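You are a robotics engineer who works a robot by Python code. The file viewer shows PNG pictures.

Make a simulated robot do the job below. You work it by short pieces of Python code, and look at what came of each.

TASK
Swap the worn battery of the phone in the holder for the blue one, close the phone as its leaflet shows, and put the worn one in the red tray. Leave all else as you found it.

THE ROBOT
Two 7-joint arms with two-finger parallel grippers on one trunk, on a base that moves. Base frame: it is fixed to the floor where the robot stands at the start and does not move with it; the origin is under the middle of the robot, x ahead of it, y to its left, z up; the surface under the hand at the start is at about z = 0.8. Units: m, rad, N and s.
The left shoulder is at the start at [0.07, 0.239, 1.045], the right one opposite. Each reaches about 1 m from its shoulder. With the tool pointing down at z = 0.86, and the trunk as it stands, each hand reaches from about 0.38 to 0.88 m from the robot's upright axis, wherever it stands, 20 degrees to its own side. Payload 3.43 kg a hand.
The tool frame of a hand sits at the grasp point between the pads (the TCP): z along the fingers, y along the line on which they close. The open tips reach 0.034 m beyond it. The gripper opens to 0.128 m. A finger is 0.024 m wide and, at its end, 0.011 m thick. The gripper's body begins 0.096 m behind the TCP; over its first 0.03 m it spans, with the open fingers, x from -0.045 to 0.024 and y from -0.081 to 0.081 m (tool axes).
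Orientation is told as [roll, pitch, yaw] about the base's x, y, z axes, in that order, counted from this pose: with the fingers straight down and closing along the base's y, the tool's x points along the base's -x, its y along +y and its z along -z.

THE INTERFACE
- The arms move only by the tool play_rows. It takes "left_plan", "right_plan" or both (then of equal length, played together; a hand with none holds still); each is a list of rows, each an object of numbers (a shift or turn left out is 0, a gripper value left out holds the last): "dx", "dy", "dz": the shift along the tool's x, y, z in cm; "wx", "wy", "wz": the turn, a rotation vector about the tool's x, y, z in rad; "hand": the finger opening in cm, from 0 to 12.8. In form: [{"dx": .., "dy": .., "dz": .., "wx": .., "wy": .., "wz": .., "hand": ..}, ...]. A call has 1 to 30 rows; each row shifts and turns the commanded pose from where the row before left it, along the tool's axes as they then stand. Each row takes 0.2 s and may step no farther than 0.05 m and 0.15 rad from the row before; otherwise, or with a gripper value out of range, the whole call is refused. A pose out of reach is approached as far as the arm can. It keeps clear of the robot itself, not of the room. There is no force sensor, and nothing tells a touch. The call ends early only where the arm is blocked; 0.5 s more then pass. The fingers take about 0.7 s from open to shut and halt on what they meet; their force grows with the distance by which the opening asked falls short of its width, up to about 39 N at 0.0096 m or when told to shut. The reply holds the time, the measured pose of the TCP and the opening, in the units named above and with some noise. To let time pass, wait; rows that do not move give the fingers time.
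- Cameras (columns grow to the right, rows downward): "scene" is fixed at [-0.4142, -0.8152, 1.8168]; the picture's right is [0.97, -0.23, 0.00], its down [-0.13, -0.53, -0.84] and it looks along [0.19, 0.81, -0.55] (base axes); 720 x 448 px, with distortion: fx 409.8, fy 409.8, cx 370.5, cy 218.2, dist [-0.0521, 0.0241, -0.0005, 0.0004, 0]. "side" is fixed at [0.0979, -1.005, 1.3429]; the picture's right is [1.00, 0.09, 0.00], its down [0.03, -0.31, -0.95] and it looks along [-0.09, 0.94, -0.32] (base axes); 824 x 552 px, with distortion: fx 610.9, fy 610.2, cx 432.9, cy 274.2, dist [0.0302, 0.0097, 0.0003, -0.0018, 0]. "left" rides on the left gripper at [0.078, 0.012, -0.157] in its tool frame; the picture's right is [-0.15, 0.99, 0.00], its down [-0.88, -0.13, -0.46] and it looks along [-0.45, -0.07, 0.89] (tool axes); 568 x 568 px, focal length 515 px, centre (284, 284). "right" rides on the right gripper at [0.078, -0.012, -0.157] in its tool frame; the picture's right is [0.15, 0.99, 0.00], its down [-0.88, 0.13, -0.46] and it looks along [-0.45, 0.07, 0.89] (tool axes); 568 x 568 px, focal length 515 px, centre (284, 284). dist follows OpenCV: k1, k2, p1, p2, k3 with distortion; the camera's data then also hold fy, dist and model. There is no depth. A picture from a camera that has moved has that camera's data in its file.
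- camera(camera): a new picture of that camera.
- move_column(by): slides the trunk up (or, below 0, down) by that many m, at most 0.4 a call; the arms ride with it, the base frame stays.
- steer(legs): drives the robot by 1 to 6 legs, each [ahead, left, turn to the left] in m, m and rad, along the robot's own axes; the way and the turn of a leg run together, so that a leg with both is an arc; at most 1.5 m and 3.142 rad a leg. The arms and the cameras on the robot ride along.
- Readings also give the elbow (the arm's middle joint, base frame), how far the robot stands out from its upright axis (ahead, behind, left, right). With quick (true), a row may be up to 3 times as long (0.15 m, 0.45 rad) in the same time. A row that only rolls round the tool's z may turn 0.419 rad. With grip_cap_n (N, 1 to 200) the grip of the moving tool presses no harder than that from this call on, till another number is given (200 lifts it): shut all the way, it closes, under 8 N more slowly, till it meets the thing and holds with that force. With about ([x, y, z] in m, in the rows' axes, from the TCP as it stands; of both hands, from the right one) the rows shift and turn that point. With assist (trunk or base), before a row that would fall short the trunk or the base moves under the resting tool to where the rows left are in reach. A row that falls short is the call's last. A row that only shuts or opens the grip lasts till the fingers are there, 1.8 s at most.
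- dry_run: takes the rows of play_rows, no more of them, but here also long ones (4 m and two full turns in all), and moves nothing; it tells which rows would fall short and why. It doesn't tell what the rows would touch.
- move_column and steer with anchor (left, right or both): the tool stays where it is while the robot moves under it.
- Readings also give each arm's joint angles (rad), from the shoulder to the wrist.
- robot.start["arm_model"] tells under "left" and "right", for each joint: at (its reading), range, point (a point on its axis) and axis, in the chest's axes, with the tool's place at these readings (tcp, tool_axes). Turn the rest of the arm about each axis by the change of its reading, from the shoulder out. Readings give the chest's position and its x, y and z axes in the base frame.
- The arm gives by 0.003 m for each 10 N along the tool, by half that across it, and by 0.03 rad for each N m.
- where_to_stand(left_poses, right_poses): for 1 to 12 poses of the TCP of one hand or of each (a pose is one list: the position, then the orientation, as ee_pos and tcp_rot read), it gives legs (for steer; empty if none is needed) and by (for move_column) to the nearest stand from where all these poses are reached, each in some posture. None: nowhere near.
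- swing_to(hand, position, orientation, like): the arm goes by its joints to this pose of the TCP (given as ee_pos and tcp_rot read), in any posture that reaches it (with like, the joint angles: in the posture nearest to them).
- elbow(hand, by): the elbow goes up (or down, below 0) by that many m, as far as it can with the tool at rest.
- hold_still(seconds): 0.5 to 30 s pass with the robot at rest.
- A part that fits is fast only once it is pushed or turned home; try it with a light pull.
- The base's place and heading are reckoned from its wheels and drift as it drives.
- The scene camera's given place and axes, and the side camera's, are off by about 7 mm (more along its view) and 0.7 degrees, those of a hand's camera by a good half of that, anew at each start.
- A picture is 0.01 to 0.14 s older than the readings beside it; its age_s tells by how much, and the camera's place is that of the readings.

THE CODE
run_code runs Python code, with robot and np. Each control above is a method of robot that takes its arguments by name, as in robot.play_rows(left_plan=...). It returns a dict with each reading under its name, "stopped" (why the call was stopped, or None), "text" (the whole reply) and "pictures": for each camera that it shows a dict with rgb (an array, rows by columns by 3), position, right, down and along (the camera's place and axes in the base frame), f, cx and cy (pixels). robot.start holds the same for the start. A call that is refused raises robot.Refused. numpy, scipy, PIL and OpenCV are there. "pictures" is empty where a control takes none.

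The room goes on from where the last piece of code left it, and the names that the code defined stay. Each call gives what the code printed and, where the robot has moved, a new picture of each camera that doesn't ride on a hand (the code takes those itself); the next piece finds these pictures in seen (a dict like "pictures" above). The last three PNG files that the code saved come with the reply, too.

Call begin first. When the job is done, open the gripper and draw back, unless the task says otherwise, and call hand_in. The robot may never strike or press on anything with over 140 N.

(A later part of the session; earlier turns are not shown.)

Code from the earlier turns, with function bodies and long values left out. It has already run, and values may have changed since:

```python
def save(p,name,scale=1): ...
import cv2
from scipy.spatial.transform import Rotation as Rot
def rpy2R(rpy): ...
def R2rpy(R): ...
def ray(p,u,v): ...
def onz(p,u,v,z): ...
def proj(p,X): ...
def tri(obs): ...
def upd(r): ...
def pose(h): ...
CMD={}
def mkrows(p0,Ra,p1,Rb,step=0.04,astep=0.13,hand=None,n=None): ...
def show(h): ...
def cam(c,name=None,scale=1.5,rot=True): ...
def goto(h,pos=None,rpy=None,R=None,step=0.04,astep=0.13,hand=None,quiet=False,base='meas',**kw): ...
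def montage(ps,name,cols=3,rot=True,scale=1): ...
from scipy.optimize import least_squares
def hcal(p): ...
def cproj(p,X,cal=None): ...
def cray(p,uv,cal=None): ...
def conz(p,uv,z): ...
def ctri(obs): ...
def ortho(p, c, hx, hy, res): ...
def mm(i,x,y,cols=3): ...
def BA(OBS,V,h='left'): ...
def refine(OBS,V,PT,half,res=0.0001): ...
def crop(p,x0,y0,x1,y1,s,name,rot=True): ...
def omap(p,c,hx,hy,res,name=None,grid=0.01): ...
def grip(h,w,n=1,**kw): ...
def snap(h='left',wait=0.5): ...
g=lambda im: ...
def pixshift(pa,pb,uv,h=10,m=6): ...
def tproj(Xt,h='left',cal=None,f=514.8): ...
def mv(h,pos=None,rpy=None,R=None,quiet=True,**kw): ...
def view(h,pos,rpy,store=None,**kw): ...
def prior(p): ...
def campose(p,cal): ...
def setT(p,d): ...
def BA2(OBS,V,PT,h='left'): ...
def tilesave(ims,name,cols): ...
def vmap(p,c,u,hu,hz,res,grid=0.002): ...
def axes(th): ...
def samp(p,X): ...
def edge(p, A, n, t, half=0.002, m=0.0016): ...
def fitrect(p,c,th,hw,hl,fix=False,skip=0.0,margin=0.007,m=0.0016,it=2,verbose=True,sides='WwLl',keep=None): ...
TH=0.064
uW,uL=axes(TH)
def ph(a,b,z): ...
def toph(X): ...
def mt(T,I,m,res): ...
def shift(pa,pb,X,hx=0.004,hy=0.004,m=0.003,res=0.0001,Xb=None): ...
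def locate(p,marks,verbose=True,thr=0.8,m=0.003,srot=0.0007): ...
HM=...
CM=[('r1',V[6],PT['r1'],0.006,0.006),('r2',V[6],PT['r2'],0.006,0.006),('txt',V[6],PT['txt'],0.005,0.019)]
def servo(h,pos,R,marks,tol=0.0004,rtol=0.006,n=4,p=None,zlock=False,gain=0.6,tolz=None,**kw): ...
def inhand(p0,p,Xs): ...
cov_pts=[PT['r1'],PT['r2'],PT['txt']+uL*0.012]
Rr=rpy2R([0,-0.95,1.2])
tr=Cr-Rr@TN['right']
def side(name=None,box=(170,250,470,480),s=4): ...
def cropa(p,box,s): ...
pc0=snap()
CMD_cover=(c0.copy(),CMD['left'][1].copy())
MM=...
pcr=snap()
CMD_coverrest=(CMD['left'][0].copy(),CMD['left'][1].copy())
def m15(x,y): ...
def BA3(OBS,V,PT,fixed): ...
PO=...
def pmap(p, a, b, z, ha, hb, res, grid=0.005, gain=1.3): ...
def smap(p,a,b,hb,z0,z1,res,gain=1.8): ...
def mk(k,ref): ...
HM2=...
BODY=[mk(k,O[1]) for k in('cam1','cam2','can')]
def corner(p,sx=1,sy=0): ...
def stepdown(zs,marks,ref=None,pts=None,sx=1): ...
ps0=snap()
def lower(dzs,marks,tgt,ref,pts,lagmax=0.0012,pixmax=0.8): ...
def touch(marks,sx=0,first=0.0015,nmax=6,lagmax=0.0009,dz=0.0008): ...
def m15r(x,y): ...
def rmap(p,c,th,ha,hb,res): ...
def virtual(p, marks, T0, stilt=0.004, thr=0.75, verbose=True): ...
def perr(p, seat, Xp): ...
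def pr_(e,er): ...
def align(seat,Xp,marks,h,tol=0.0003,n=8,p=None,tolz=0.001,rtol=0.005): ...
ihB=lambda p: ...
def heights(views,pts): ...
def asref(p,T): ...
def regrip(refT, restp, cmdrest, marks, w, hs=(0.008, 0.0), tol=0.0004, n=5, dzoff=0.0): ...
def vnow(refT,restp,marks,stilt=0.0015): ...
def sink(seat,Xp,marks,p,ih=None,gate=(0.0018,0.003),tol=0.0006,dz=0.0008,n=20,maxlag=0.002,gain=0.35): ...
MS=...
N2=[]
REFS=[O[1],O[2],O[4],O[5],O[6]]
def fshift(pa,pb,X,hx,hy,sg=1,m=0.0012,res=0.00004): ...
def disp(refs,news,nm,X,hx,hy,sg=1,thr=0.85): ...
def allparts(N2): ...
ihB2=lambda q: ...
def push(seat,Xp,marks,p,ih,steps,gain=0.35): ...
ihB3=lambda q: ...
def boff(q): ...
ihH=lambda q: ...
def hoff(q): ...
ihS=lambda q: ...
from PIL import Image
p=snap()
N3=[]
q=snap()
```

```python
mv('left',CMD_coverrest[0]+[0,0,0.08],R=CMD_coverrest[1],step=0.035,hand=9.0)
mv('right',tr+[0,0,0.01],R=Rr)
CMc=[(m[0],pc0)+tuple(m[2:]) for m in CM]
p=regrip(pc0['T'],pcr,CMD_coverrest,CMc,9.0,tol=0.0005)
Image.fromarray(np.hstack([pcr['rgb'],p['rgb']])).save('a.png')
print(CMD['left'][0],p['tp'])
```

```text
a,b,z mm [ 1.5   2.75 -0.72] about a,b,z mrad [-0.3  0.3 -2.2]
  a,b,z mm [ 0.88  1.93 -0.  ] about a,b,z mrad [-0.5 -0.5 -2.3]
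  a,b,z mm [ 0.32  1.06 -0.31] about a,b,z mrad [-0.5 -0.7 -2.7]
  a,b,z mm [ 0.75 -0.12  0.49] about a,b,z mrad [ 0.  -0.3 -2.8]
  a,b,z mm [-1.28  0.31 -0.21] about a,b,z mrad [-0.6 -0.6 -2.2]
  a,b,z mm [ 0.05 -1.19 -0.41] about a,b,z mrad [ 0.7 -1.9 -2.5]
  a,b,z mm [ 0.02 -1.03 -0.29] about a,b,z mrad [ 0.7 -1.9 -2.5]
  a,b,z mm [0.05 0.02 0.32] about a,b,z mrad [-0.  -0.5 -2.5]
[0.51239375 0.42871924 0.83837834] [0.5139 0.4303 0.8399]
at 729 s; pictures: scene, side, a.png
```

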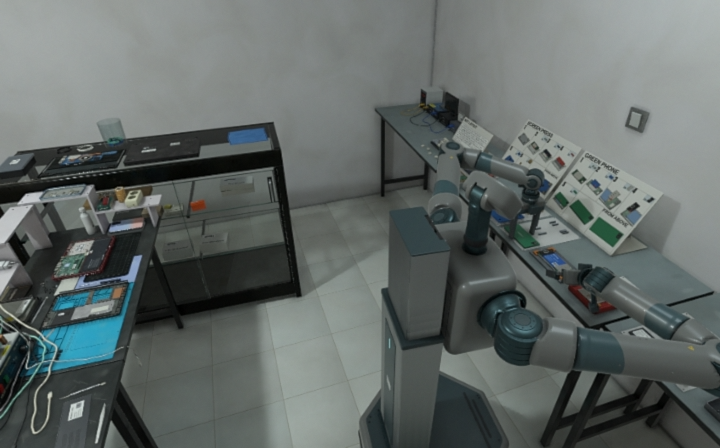

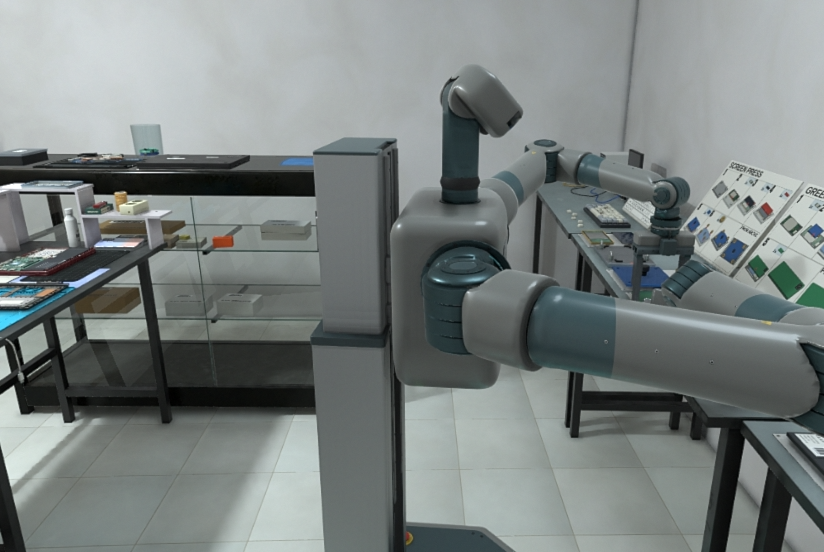

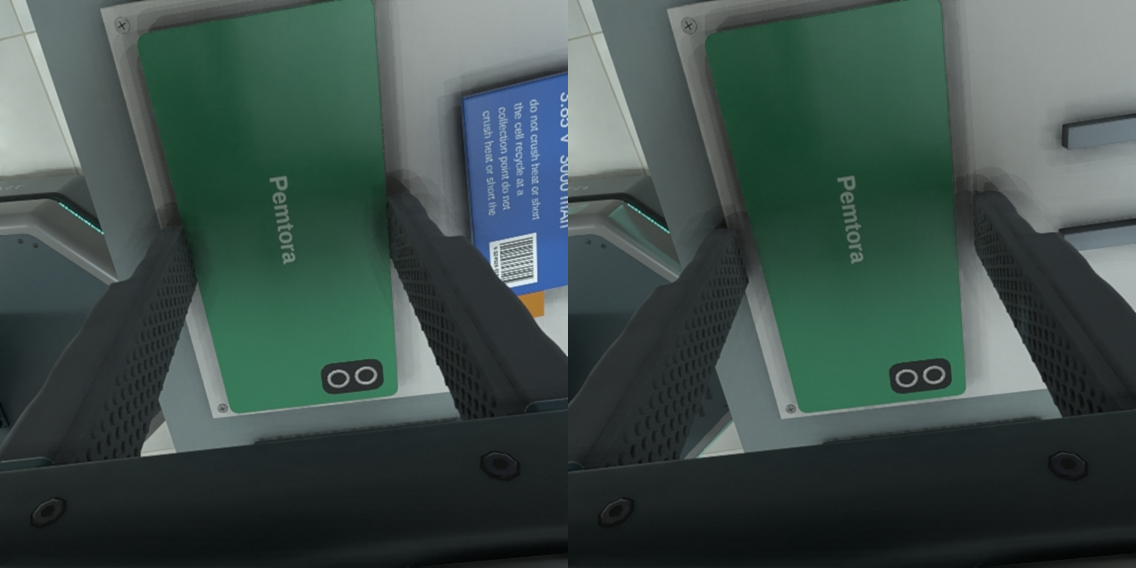

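```python
grip('left',8.0)
grip('left',0,grip_cap_n=30)
p,e=vnow(pc0['T'],pcr,CMc);print(p['w'],inhand(pc0,p,cov_pts))
pcg0=p
mv('left',CMD['left'][0]+[0,0,0.008],step=0.002)
p,e=vnow(pc0['T'],pcr,CMc) if False else (snap(),None)
print(p['w'],inhand(pc0,p,cov_pts))
Image.fromarray(np.hstack([pc0['rgb'],p['rgb']])).save('a.png')
s=side('b.png',(140,250,400,400),4)
```

```text
a,b,z mm [-0.01  0.39  0.69] about a,b,z mrad [ 4.8 -1.  -2. ]
0.0753 [[0.25, 0.12], [0.38, 0.38], [0.12, 0.62]]
0.0753 [[0.25, 0.12], [0.38, 0.38], [0.12, 0.62]]
at 732 s; pictures: scene, side, a.png, b.png
```

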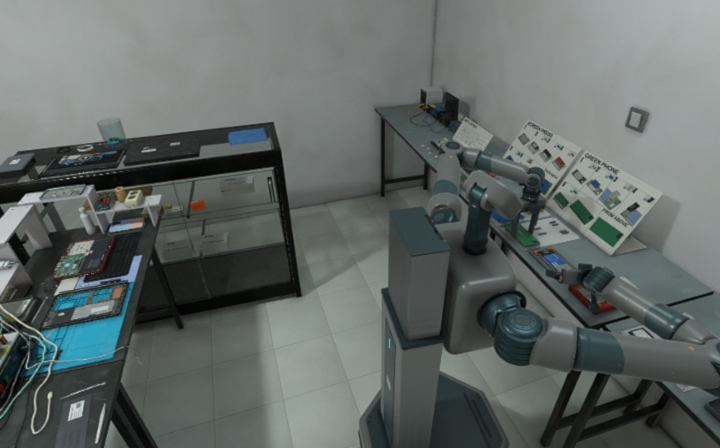

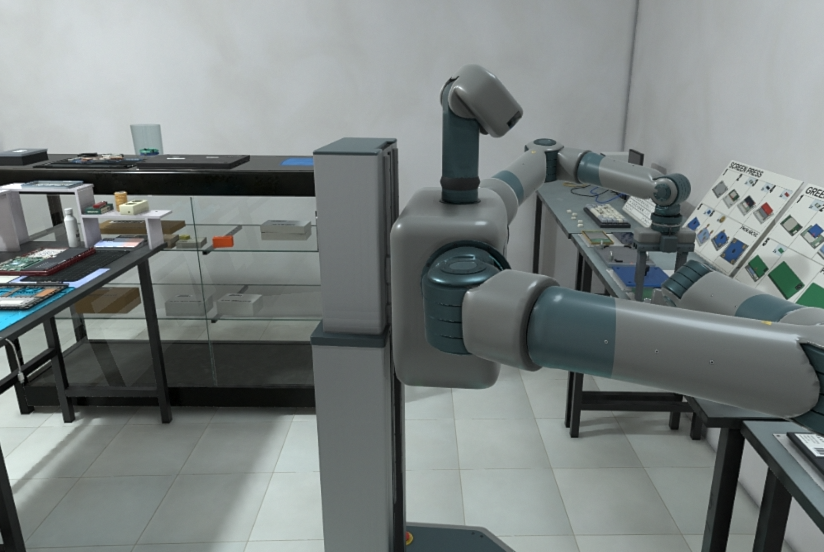

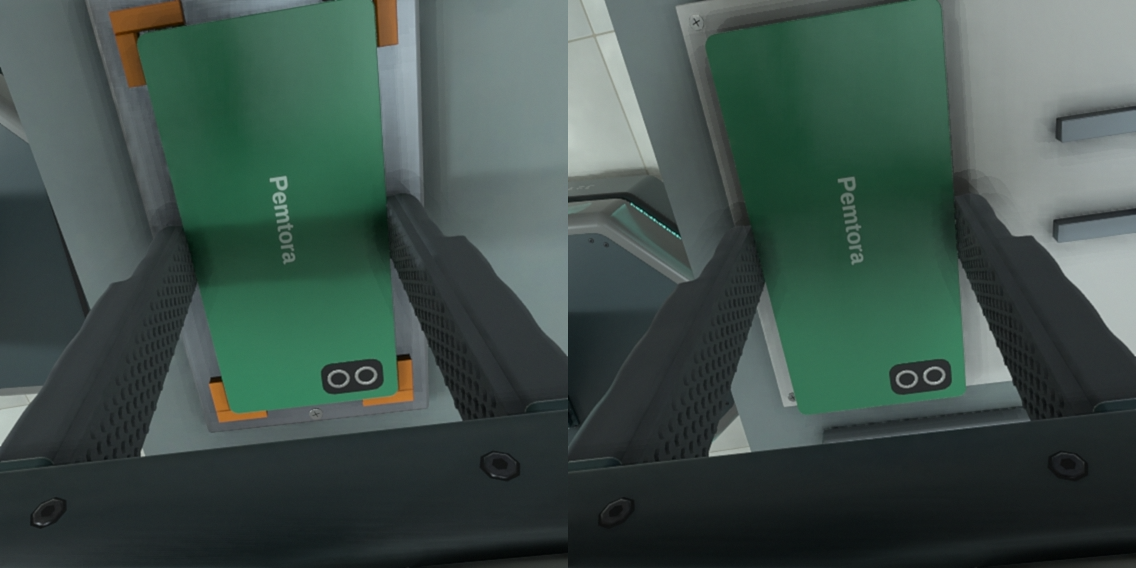

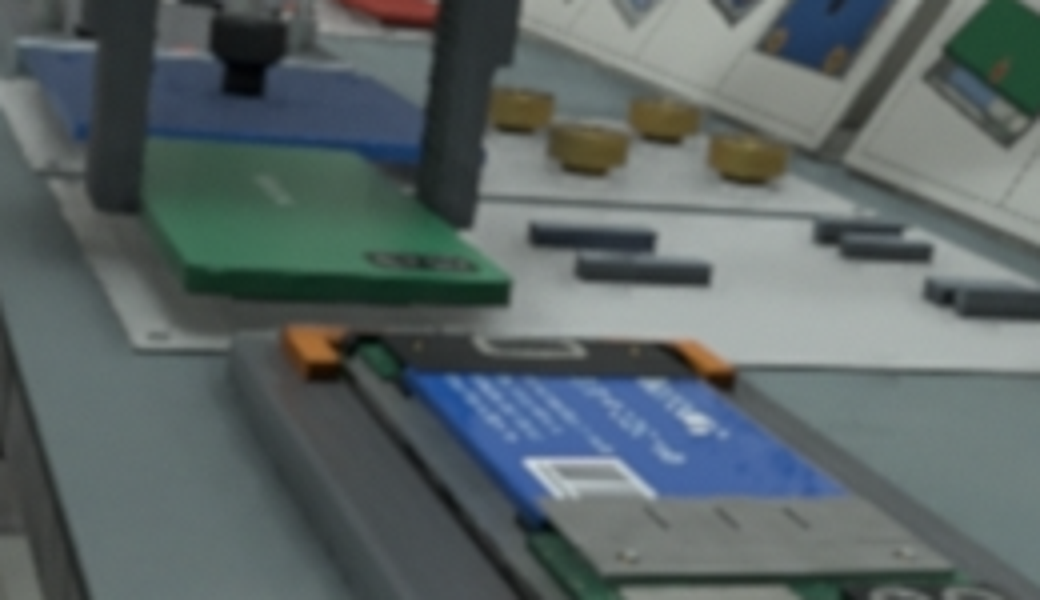

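```python
pcg=p
uvC=[cproj(pc0,X) for X in cov_pts]
ihC=lambda q:[pixshift(pcg,q,uv)[0].tolist() for uv in uvC]
c=CMD['left'][0].copy();c[2]=0.866
mv('left',c,step=0.004)
q=snap();print(q['w'],ihC(q))
if abs(np.array(ihC(q))).max()<0.6:
    mv('left',ph(0,0,0.866)+[-0.0005,-0.0016,0],R=CMD_cover[1],step=0.010)
    p=snap();print(p['w'],ihC(p))
    Image.fromarray(np.hstack([pc0['rgb'],p['rgb']])).save('a.png')
    s=side('b.png',(150,250,480,490),3)
```

```text
0.0753 [[0.0, 0.0], [0.0, 0.0], [0.0, 0.0]]
0.0753 [[0.0, 0.0], [0.0, 0.0], [0.0, 0.0]]
at 740 s; pictures: scene, side, a.png, b.png
```

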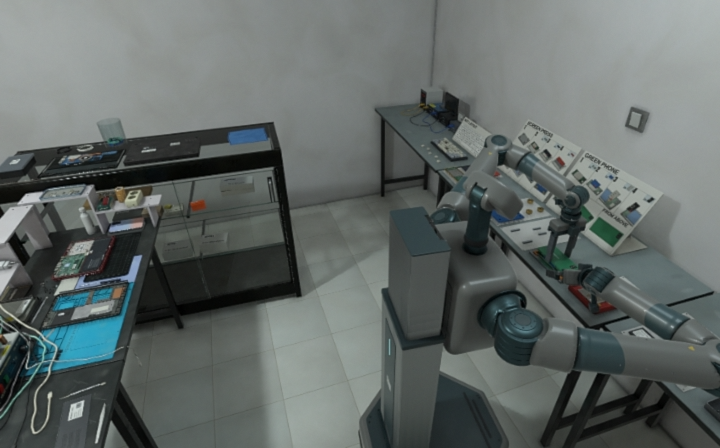

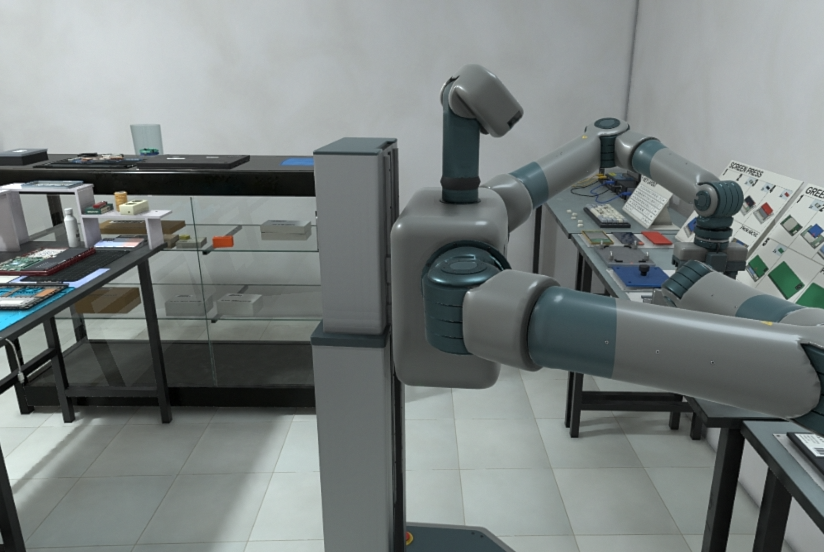

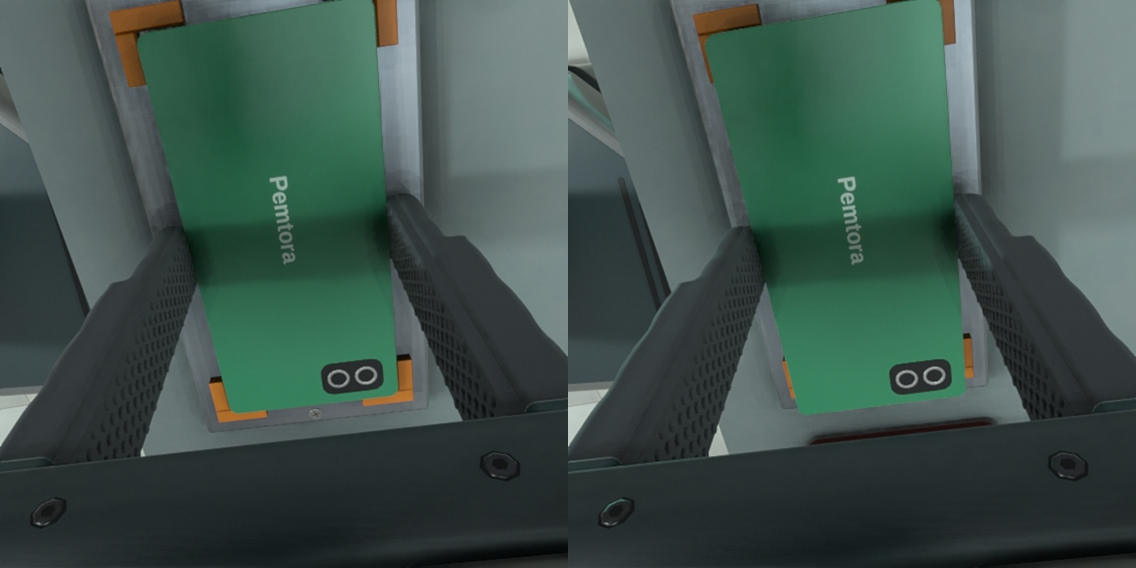

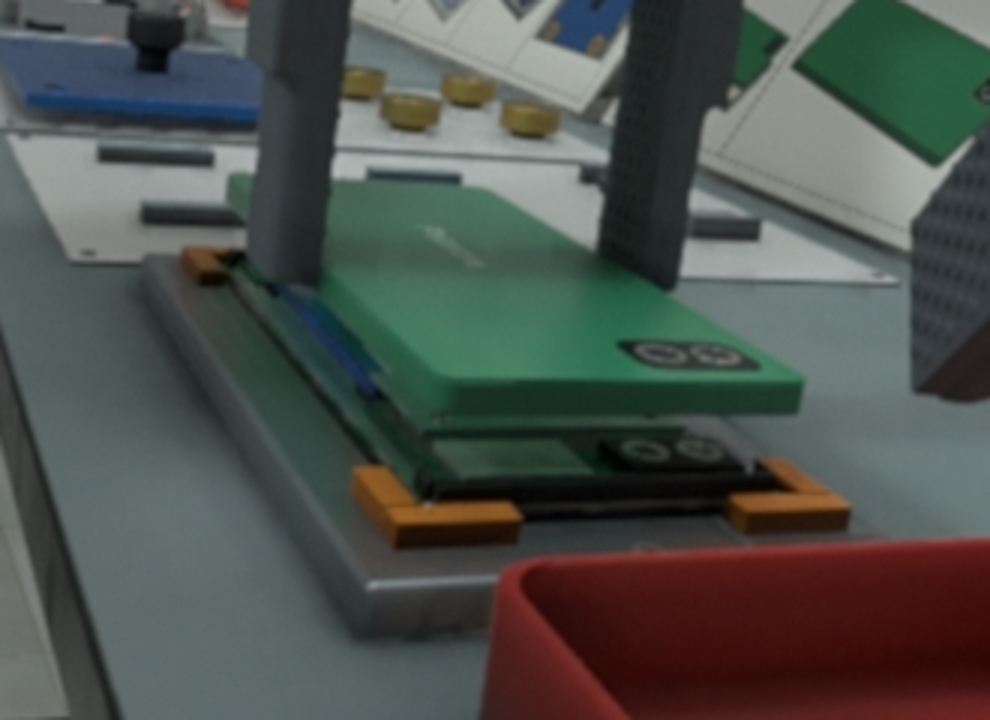

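```python
for m in HM2:
    X=m[2];d=X-ph(0,0,0);print(m[0],np.round([d@uW*1000,d@uL*1000,X[2]*1000],1),m[3:],np.round(cproj(p,X)),np.round(shift(pc0,p,X,m[3],m[4],0.003)[0]*1000,2),round(shift(pc0,p,X,m[3],m[4],0.003)[1],2))
```

```text
sR [-3.000e-01 -9.200e+01  8.103e+02] (0.0035, 0.0035) [313. 391.] [-0.9 -1.9] 0.2
sL [-1.000e-01  9.210e+01  8.104e+02] (0.0035, 0.0035) [248. -25.] [0. 0.] 0
c11 [ 45.5  86.5 814.3] (0.003, 0.003) [383. -30.] [0. 0.] 0
e11 [ 45.5  63.  814.3] (0.003, 0.003) [387.  45.] [0.2 0.4] 0.97
f11 [ 22.5  86.5 814.3] (0.003, 0.002) [315. -18.] [0. 0.] 0
c1-1 [ 45.5 -86.5 814.3] (0.003, 0.003) [404. 377.] [0.3 0.5] 0.98
e1-1 [ 45.5 -63.  814.3] (0.003, 0.003) [402. 337.] [0.3 0.2] 0.97
f1-1 [ 22.5 -86.5 814.3] (0.003, 0.002) [357. 383.] [ 0.2 -0.6] 0.26
c-11 [-45.5  86.5 814.3] (0.003, 0.003) [123.  15.] [0. 0.] 0
e-11 [-45.5  63.  814.3] (0.003, 0.003) [141.  85.] [-0.5  0.2] 0.66
f-11 [-22.5  86.5 814.3] (0.003, 0.002) [187.   4.] [0. 0.] 0
c-1-1 [-45.5 -86.5 814.3] (0.003, 0.003) [222. 398.] [-0.5  0.4] 0.82
e-1-1 [-45.5 -63.  814.3] (0.003, 0.003) [213. 360.] [-0.4 -0.1] 0.77
f-1-1 [-22.5 -86.5 814.3] (0.003, 0.002) [267. 393.] [0.7 1.3] 0.22
at 740 s; pictures: none, as the robot has not moved
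```

```python
def greenmask(q):
    r=q['rgb'].astype(float);m=((r[...,1]>r[...,0]*1.35)&(r[...,1]>r[...,2]*1.12)&(r[...,1]>50)).astype(np.uint8)
    n,l,st,_=cv2.connectedComponentsWithStats(m);k=1+np.argmax(st[1:,4]);m=(l==k).astype(np.uint8)
    return m
mk=np.zeros((568,568),np.uint8)
cc=cproj(pc0,np.array([ph(a,b,0.8194) for a,b in[(0.0378,0.0785),(0.0378,-0.0785),(-0.0378,-0.0785),(-0.0378,0.0785)]]));print(cc)
cv2.fillConvexPoly(mk,np.round(cc).astype(np.int32),1);mk=cv2.dilate(mk,np.ones((5,5),np.uint8))
def grid3(X,hx,hy,res):
    na=int(round(2*hx/res))+1;nb=int(round(2*hy/res))+1
    return np.array(X)+(hx-res*np.arange(na))[:,None,None]*uW+(hy-res*np.arange(nb))[None,:,None]*uL
def vis(q,G):
    uv=cproj(q,G.reshape(-1,3)).reshape(G.shape[:2]+(2,));u=np.round(uv[...,0]).astype(int);v=np.round(uv[...,1]).astype(int)
    ok=(u>1)&(u<566)&(v>1)&(v<566);return ok&(mk[np.clip(v,0,567),np.clip(u,0,567)]==0)
def mshift(pa,pb,X,hx,hy,m,res=0.0001):
    G=grid3(X,hx,hy,res);M=vis(pa,G)&vis(pb,G)
    if M.mean()<0.3: return np.zeros(2),0
    T=rmap(pa,X,TH,hx,hy,res).astype(np.float32);I=rmap(pb,X,TH,hx+m,hy+m,res).astype(np.float32)
    f=lambda A:np.ascontiguousarray(A[...,0]-A[...,2])
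    T=f(T);I=f(I)
    if T[M].std()<8: return np.zeros(2),0
    C=cv2.matchTemplate(I,T,cv2.TM_CCOEFF_NORMED,mask=M.astype(np.float32));C=np.nan_to_num(C,nan=0,posinf=0,neginf=0)
    _,mx,_,(a,b)=cv2.minMaxLoc(C)
    if a in(0,C.shape[1]-1) or b in (0,C.shape[0]-1): mx=0
    d=np.array([m-b*res,m-a*res]);return d[0]*uW[:2]+d[1]*uL[:2],mx
BM=[('e11',ph(.0455,.063,.8143),.004,.004),('e-11',ph(-.0455,.063,.8143),.004,.004),('c-11',ph(-.0455,.0865,.8143),.004,.004),('f-11',ph(-.0225,.0865,.8143),.004,.004),
    ('c1-1',ph(.0455,-.0865,.8143),.004,.004),('e1-1',ph(.0455,-.063,.8143),.004,.004),('c-1-1',ph(-.0455,-.0865,.8143),.004,.004),('e-1-1',ph(-.0455,-.063,.8143),.004,.004),
    ('f1-1',ph(.0225,-.0865,.8143),.004,.004),('f-1-1',ph(-.0225,-.0865,.8143),.004,.004)]
def locC(q,verbose=True,srot=0.0007):
    for it in range(3):
        obs=[]
        for nm,X,hx,hy in BM:
            d,mx=mshift(pc0,q,X,hx,hy,0.002 if it==0 else 0.0007,0.0001 if it==0 else 0.00005)
            if mx>0.9: obs.append((nm,X,cproj(q,X+np.r_[d,0]),mx))
        Xs=np.array([o[1] for o in obs]);uv=np.array([o[2] for o in obs])
        def f(d):
            setT(q,d);return np.r_[((cproj(q,Xs)-uv)/0.2).ravel(),d/np.array([.001]*3+[srot,srot,0.0015])]
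        s=least_squares(f,q.get('D',np.zeros(6)),x_scale=1e-3,loss='soft_l1');r=f(s.x);q['D']=s.x
    if verbose: print(' marks',[(o[0],round(o[3],2)) for o in obs],'res px',(r[:-6]*.2).round(2).tolist(),'D',(s.x*1000).round(1))
    return q['T']
locC(p)
# in-hand pose from sub-pixel shifts of cover features
Xc=list(cov_pts)+[ph(0.002,0.008,0.8193),ph(0.002,0.034,0.8193)]
print([pixshift(pc0,p,cproj(pc0,X)) for X in Xc])
seatC=virtual(p,CMc,pc0['T'],stilt=0.004)
print('seatC-pc0',((seatC[0]-pc0['T'][0])*1000).round(2),(Rot.from_matrix(seatC[1]@pc0['T'][1].T).as_rotvec()*1000).round(1))
XC=ph(0,0,0.816)
pr_(*perr(p,seatC,XC));pr_(*perr(p,pc0['T'],XC))
def big(x,box,s): return np.array(Image.fromarray(x['rgb'][box[1]:box[3],box[0]:box[2]]).resize(((box[2]-box[0])*s,(box[3]-box[1])*s),Image.BICUBIC))
Image.fromarray(np.vstack([np.hstack([big(x,b,8) for b in[(115,5,195,65),(325,0,405,60),(200,370,280,430)]]) for x in(pc0,p)])).save('a.png')
```

```text
[[373.25212013  -4.72348838]
 [397.26194537 394.92127361]
 [230.49216641 413.84281856]
 [134.33520889  35.55678235]]
 marks [('e11', 1.0), ('e-11', 1.0), ('c-11', 1.0), ('f-11', 1.0), ('c1-1', 1.0), ('e1-1', 1.0), ('c-1-1', 0.99), ('e-1-1', 1.0)] res px [0.01, 0.17, -0.11, 0.01, 0.03, -0.01, -0.01, -0.16, -0.14, -0.1, 0.08, 0.05, 0.06, -0.13, 0.05, 0.21] D [-0.3 -0.2  0.4  0.2  0.1 -0.5]
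[(array([0.25 , 0.125]), 0.9942681193351746), (array([0.25 , 0.375]), 0.9897413849830627), (array([0.125, 0.625]), 0.9978032112121582), (array([0.125, 0.625]), 0.9948728084564209), (array([-0.875,  2.   ]), 0.7161770462989807)]
 in hand: marks 3 med px 0.01 max 0.10 shift [-0.09  0.29  0.11  0.02 -1.53 -1.12]
seatC-pc0 [-0.09  0.29  0.11] [ 0.  -1.5 -1.1]
  a,b,z mm [ 0.16  0.2  18.1 ] about a,b,z mrad [ 3.7  1.2 -0.4]
  a,b,z mm [ 0.14  0.49 18.22] about a,b,z mrad [ 3.6 -0.3 -1.5]
at 740 s; pictures: a.png
```

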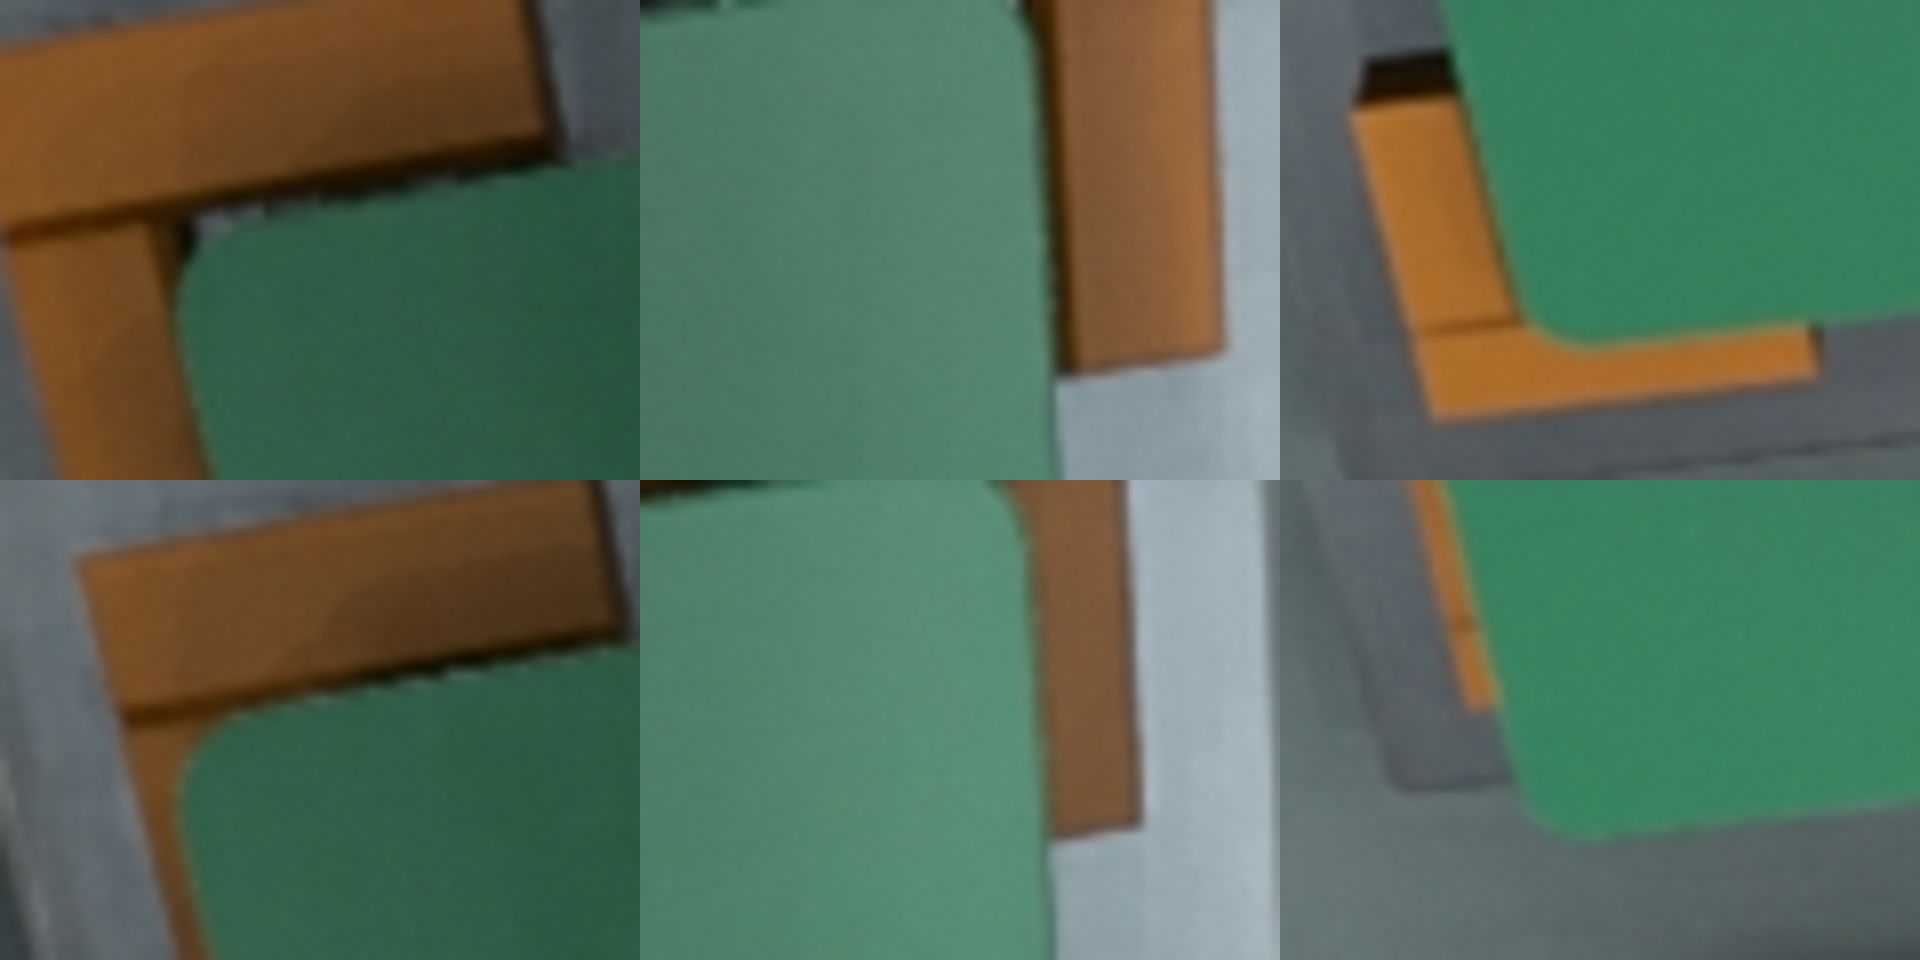

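```python
from scipy.ndimage import map_coordinates
def edgepos(q,X0,X1,Xout):
    u0=cproj(pc0,X0);u1=cproj(pc0,X1);t=(u1-u0)/np.linalg.norm(u1-u0);n=np.array([-t[1],t[0]])
    if n@(cproj(pc0,Xout)-u0)<0:n=-n
    s=np.arange(-5,5.01,0.1);L=np.linspace(0,1,25)
    P=u0+L[:,None,None]*(u1-u0)+s[None,:,None]*n
    pr=np.stack([map_coordinates(q['rgb'][...,k].astype(float),[P[...,1],P[...,0]],order=3,mode='nearest').mean(0) for k in range(3)],-1)
    gr=pr[:,1]-0.5*(pr[:,0]+pr[:,2]);a=gr[:12].mean();b=gr[-15:].mean()
    return s[0]+np.clip((gr-b)/(a-b),0,1).sum()*0.1,n,0.5*(X0+X1)
z=0.8194;E=[]
for (a0,b0,a1,b1) in [(-.015,.0785,.0,.0785),(.0,.0785,.015,.0785),(-.015,-.0785,-.006,-.0785),(.006,-.0785,.015,-.0785),(.0378,.03,.0378,.055),(-.0378,.03,-.0378,.055),(.0378,-.03,.0378,-.05),(-.0378,-.03,-.0378,-.05)]:
    X0,X1=ph(a0,b0,z),ph(a1,b1,z);Xo=X0+(np.sign(b0)*uL if b0==b1 else np.sign(a0)*uW)*0.005
    e0,n,Xm=edgepos(pc0,X0,X1,Xo);e1,_,_=edgepos(p,X0,X1,Xo);E.append((Xm,n,e1-e0));print((a0,b0),round(e0,2),round(e1-e0,2))
PS=[(X,pixshift(pc0,p,cproj(pc0,X))[0]) for X in Xc[:4]]
q=dict(pc0);q['T0']=(pc0['T'][0].copy(),pc0['T'][1].copy())
def f(d):
    setT(q,d)
    return np.r_[[((cproj(q,X)-cproj(pc0,X))@n-e)/0.15 for X,n,e in E],np.ravel([(cproj(q,X)-cproj(pc0,X)-s)/0.08 for X,s in PS]),d/np.array([.002,.002,.001,.005,.005,.01])]
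s=least_squares(f,np.zeros(6),x_scale=1e-3,loss='soft_l1');print((s.x*1000).round(2),f(s.x).round(1))
seatC=(q['T'][0].copy(),q['T'][1].copy());pr_(*perr(p,seatC,XC))
_loc0=locate
def locate(p,marks,verbose=True,**kw):
    if marks is BM: return locC(p,verbose)
    return _loc0(p,marks,verbose,**kw)
p=align(seatC,XC,BM,0.0085,p=p,tol=0.0003,rtol=0.0055,n=8)
print(p['w'],ihC(p))
s=side('b.png',(150,250,480,490),4)
```

```text
(-0.015, 0.0785) 1.5 -1.11
(0.0, 0.0785) 1.62 -1.06
(-0.015, -0.0785) 0.25 0.8
(0.006, -0.0785) 0.19 0.46
(0.0378, 0.03) -0.1 -0.52
(-0.0378, 0.03) 0.31 0.12
(0.0378, -0.03) 0.46 -0.03
(-0.0378, -0.03) -0.25 -0.01
[-0.29  0.21  0.16  3.19 -8.88 -1.34] [-0.3 -0.2 -0.3 -0.2  0.8  0.3  0.4  0.1 -0.4  0.7  0.4 -0.3 -0.4  0.2
 -0.  -0.8 -0.1  0.1  0.2  0.6 -1.8 -0.1]
  a,b,z mm [ 0.12  0.18 18.06] about a,b,z mrad [ 1.   8.7 -0.1]
  a,b,z mm [ 0.12  0.18 18.06] about a,b,z mrad [ 1.   8.7 -0.1]
  a,b,z mm [-0.23  0.66  9.1 ] about a,b,z mrad [ 0.4  8.6 -0.3]
  a,b,z mm [0.44 0.07 9.15] about a,b,z mrad [-2.4  0.8 -0.1]
  a,b,z mm [ 0.12 -0.23  9.04] about a,b,z mrad [-2.3  0.9 -0.2]
0.0753 [[0.0, 0.0], [0.0, 0.0], [0.0, 0.0]]
at 743 s; pictures: scene, side, b.png
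```

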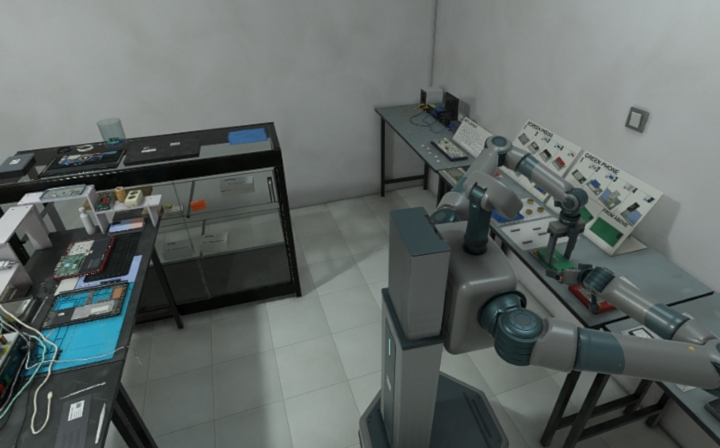

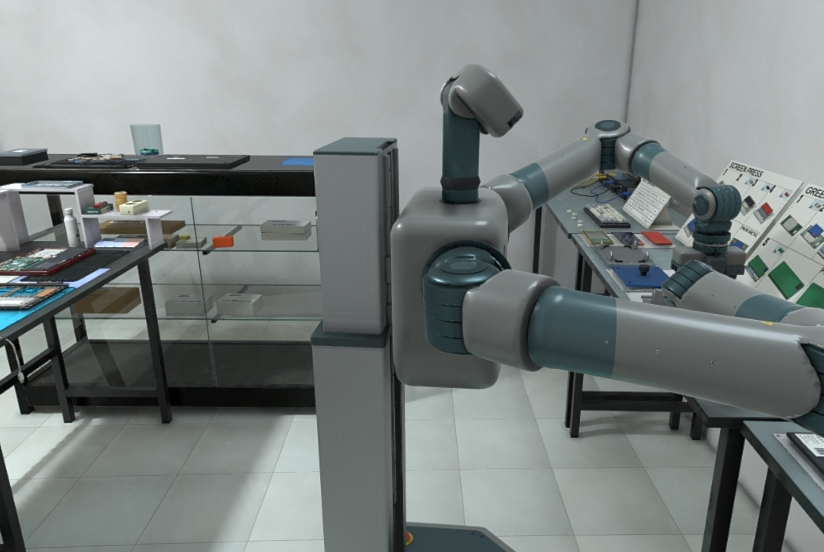

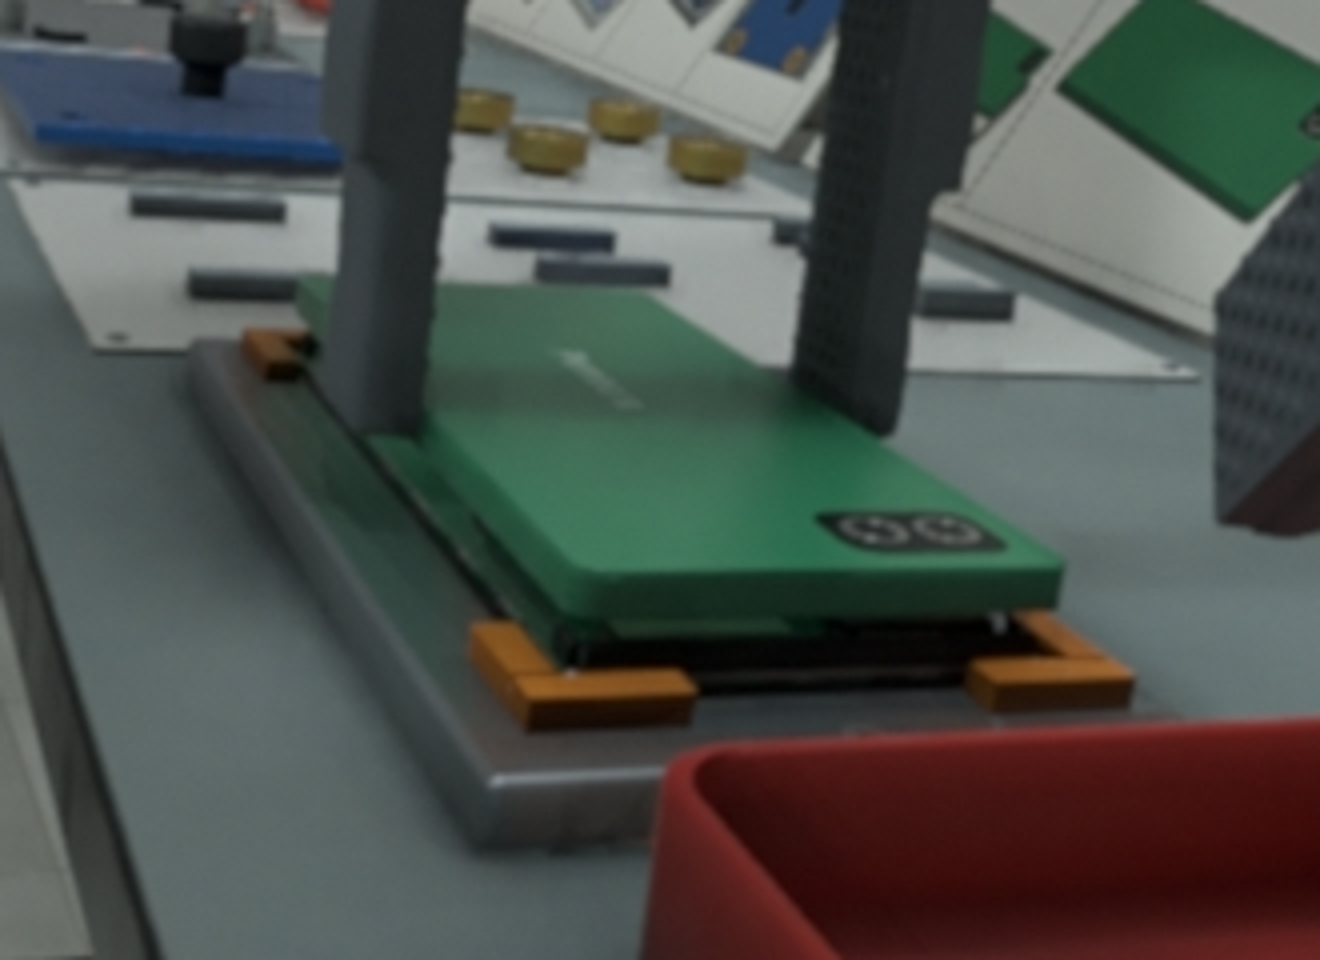

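```python
p=sink(seatC,XC,BM,p,ihC,gate=(0.002,0.0065),tol=0.0005,dz=0.001,n=16)
Image.fromarray(np.hstack([pc0['rgb'],p['rgb']])).save('a.png')
s=side('b.png',(150,250,480,490),4)
print([ (m[0],(shift(pc0,p,m[2],m[3],m[4],0.001,res=0.00004)[0]*1000).round(2)) for m in CM])
```

```text
a,b,z mm [0.09 0.47 7.89] about a,b,z mrad [-3.1  0.4 -0.3]
      lag -0.15 0.0753 [[0.0, 0.0], [0.0, 0.0], [0.0, 0.0]]
  a,b,z mm [ 0.57 -0.34  7.79] about a,b,z mrad [-2.4  0.6 -0.3]
      lag 0.74 0.0753 [[0.0, 0.0], [0.0, 0.0], [0.0, 0.0]]
  a,b,z mm [-0.03 -0.11  6.6 ] about a,b,z mrad [-2.8  0.2 -0.3]
      lag 0.55 0.0753 [[0.0, 0.0], [0.0, 0.0], [0.0, 0.0]]
  a,b,z mm [-0.27 -0.43  5.53] about a,b,z mrad [-1.8  1.4 -0.5]
      lag 0.49 0.0753 [[0.0, 0.0], [0.0, 0.0], [0.0, 0.0]]
  a,b,z mm [ 0.2  -0.45  4.67] about a,b,z mrad [-2.8  1.2 -0.4]
      lag 0.63 0.0753 [[0.0, 0.0], [0.0, 0.0], [0.0, 0.0]]
  a,b,z mm [0.19 0.25 3.49] about a,b,z mrad [-3.   1.8 -0.2]
      lag 0.44 0.0753 [[0.0, 0.0], [0.0, 0.0], [0.0, 0.0]]
  a,b,z mm [-0.16 -0.04  2.41] about a,b,z mrad [-3.   0.2 -0.2]
      lag 0.37 0.0753 [[0.0, 0.0], [0.0, 0.0], [0.0, 0.0]]
  a,b,z mm [-0.13  0.51  1.33] about a,b,z mrad [-3.4  1.3 -0.6]
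      lag 0.29 0.0753 [[0.0, 0.0], [0.0, 0.0], [0.0, 0.0]]
  a,b,z mm [ 0.45 -0.03  0.3 ] about a,b,z mrad [-1.2  2.5 -1.1]
      lag 0.26 0.0753 [[0.0, 0.0], [0.0, 0.0], [0.0, 0.0]]
  a,b,z mm [0.01 0.01 0.07] about a,b,z mrad [ 0.5 -0.9 -1. ]
      lag 1.03 0.0753 [[0.0, 0.0], [0.0, 0.0], [0.0, 0.0]]
down
[('r1', array([-0.04, -0.04])), ('r2', array([-0.08, -0.08])), ('txt', array([0., 0.]))]
at 753 s; pictures: scene, side, a.png, b.png
```

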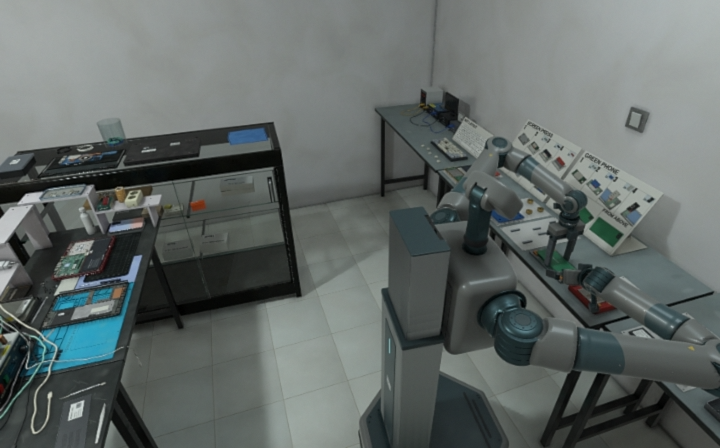

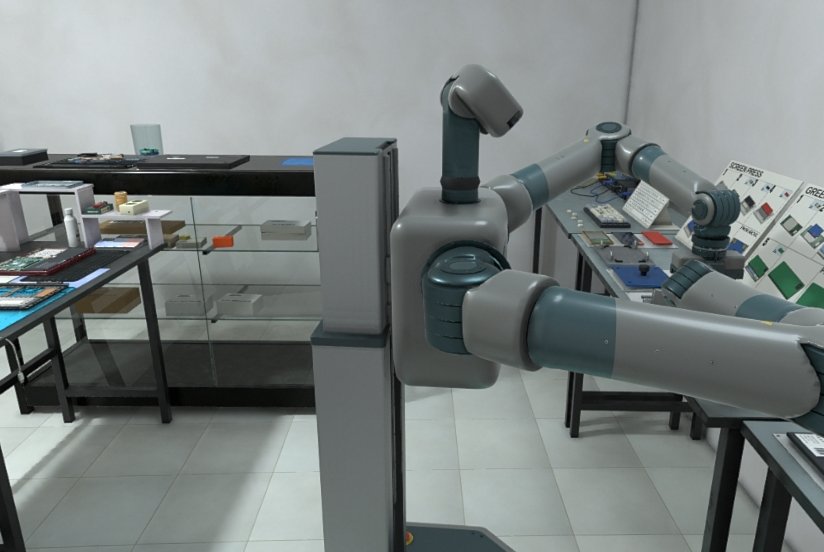

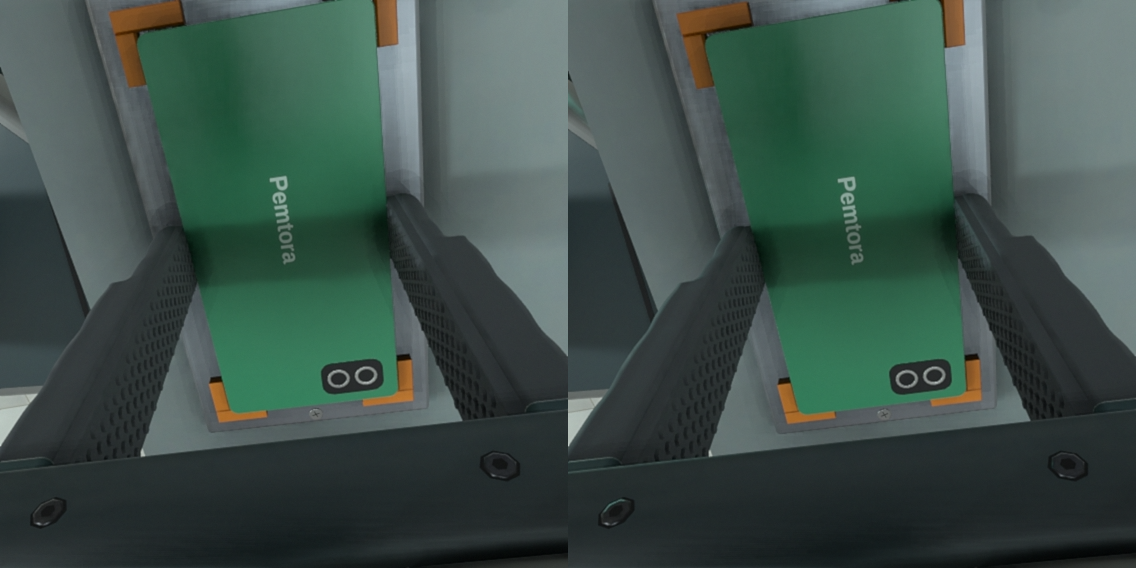

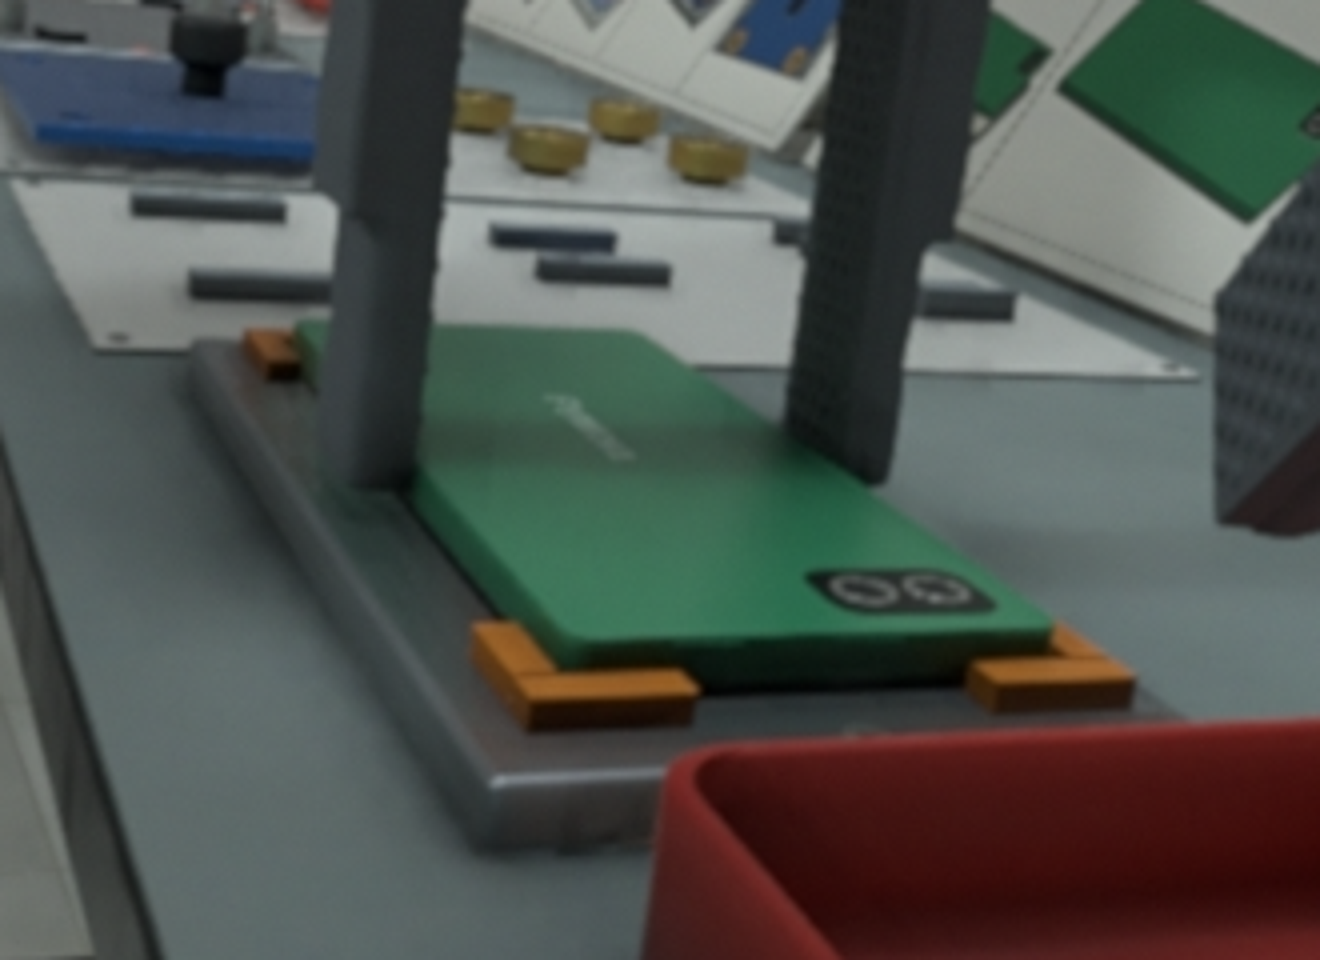

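```python
cm=lambda q:[ (m[0],(shift(pc0,q,m[2],m[3],m[4],0.001,res=0.00004)[0]*1000).round(2).tolist()) for m in CM]
print('true-cmd',((p['T'][0]-CMD['left'][0])*1000).round(2))
for k in range(3):
    p=push(seatC,XC,BM,p,ihC,[0.001],gain=0.0);print('     ',cm(p))
```

```text
true-cmd [0.74 2.68 1.02]
  a,b,z mm [0.01 0.01 0.07] about a,b,z mrad [ 0.5 -1.1 -0.9]
      true-cmd [0.73 2.69 2.02] 0.0753 [[0.0, 0.0], [0.0, 0.0], [0.0, 0.0]]
      [('r1', [-0.04, -0.04]), ('r2', [-0.08, -0.04]), ('txt', [0.0, 0.0])]
  a,b,z mm [0.   0.01 0.04] about a,b,z mrad [ 0.4 -1.2 -0.8]
      true-cmd [0.73 2.69 2.99] 0.0753 [[0.0, 0.0], [0.0, -0.125], [0.0, 0.0]]
      [('r1', [-0.04, -0.04]), ('r2', [-0.08, -0.04]), ('txt', [0.0, 0.0])]
  a,b,z mm [ 0.01 -0.    0.04] about a,b,z mrad [ 0.4 -1.3 -0.8]
      true-cmd [0.73 2.68 3.99] 0.0753 [[0.0, 0.0], [0.0, 0.0], [0.0, 0.0]]
      [('r1', [-0.04, -0.04]), ('r2', [-0.08, -0.04]), ('txt', [0.0, 0.0])]
at 756 s; pictures: scene, side
```

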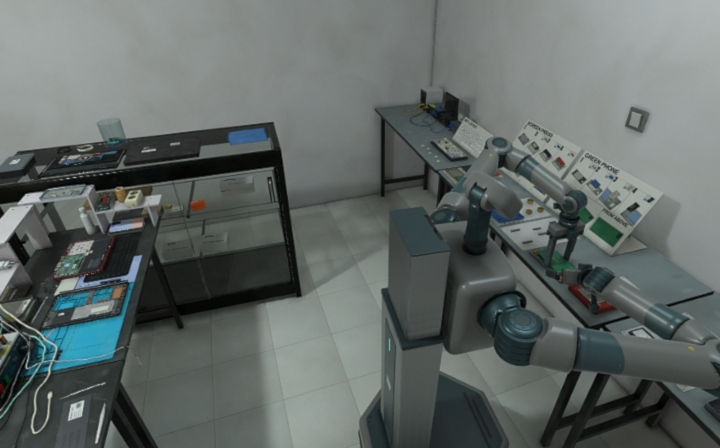

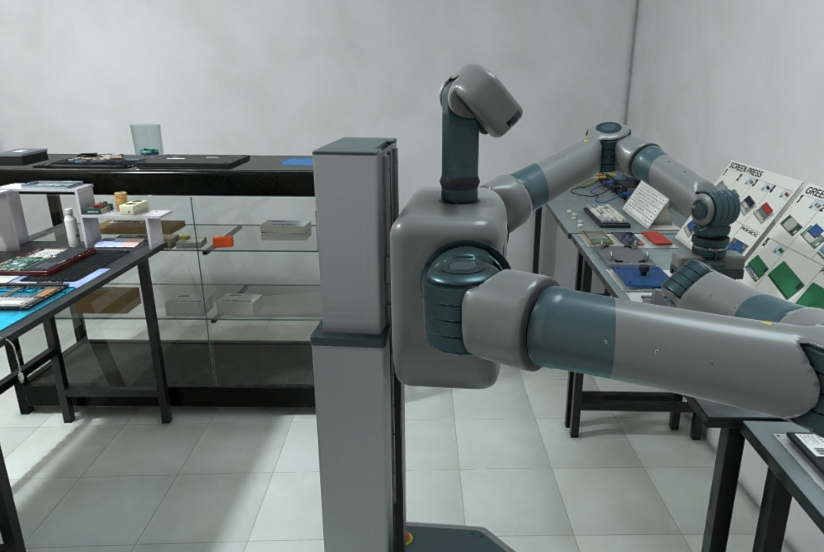

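```python
for dz in [0.003,0.001,0.0007,0.0006]:
    p=push(seatC,XC,BM,p,ihC,[-dz],gain=0.0);print('     ',cm(p))
    if perr(p,seatC,XC)[0][2]>0.0005: print('rises');break
```

```text
a,b,z mm [0.   0.01 0.07] about a,b,z mrad [ 0.3 -1.  -0.8]
      true-cmd [0.73 2.69 1.03] 0.0753 [[0.0, 0.0], [0.0, -0.125], [0.0, 0.0]]
      [('r1', [-0.04, -0.04]), ('r2', [-0.04, -0.08]), ('txt', [0.0, 0.0])]
  a,b,z mm [-0.    0.    0.08] about a,b,z mrad [ 0.3 -1.  -0.9]
      true-cmd [0.73 2.69 0.03] 0.0753 [[0.0, 0.0], [0.0, -0.125], [0.0, 0.0]]
      [('r1', [-0.04, -0.08]), ('r2', [-0.08, -0.08]), ('txt', [0.0, 0.0])]
  a,b,z mm [0.01 0.   0.08] about a,b,z mrad [ 0.3 -1.  -0.9]
      true-cmd [ 0.74  2.69 -0.66] 0.0753 [[0.0, 0.0], [0.0, -0.125], [0.0, 0.0]]
      [('r1', [-0.04, -0.08]), ('r2', [-0.04, -0.08]), ('txt', [0.0, -0.04])]
  a,b,z mm [-0.03  0.01  0.02] about a,b,z mrad [-0.7 -1.4 -0.7]
      true-cmd [ 0.69  2.72 -1.33] 0.0753 [[0.0, 0.0], [0.0, -0.125], [0.0, 0.0]]
      [('r1', [-0.04, -0.04]), ('r2', [-0.08, -0.04]), ('txt', [0.0, 0.0])]
at 761 s; pictures: scene, side
```

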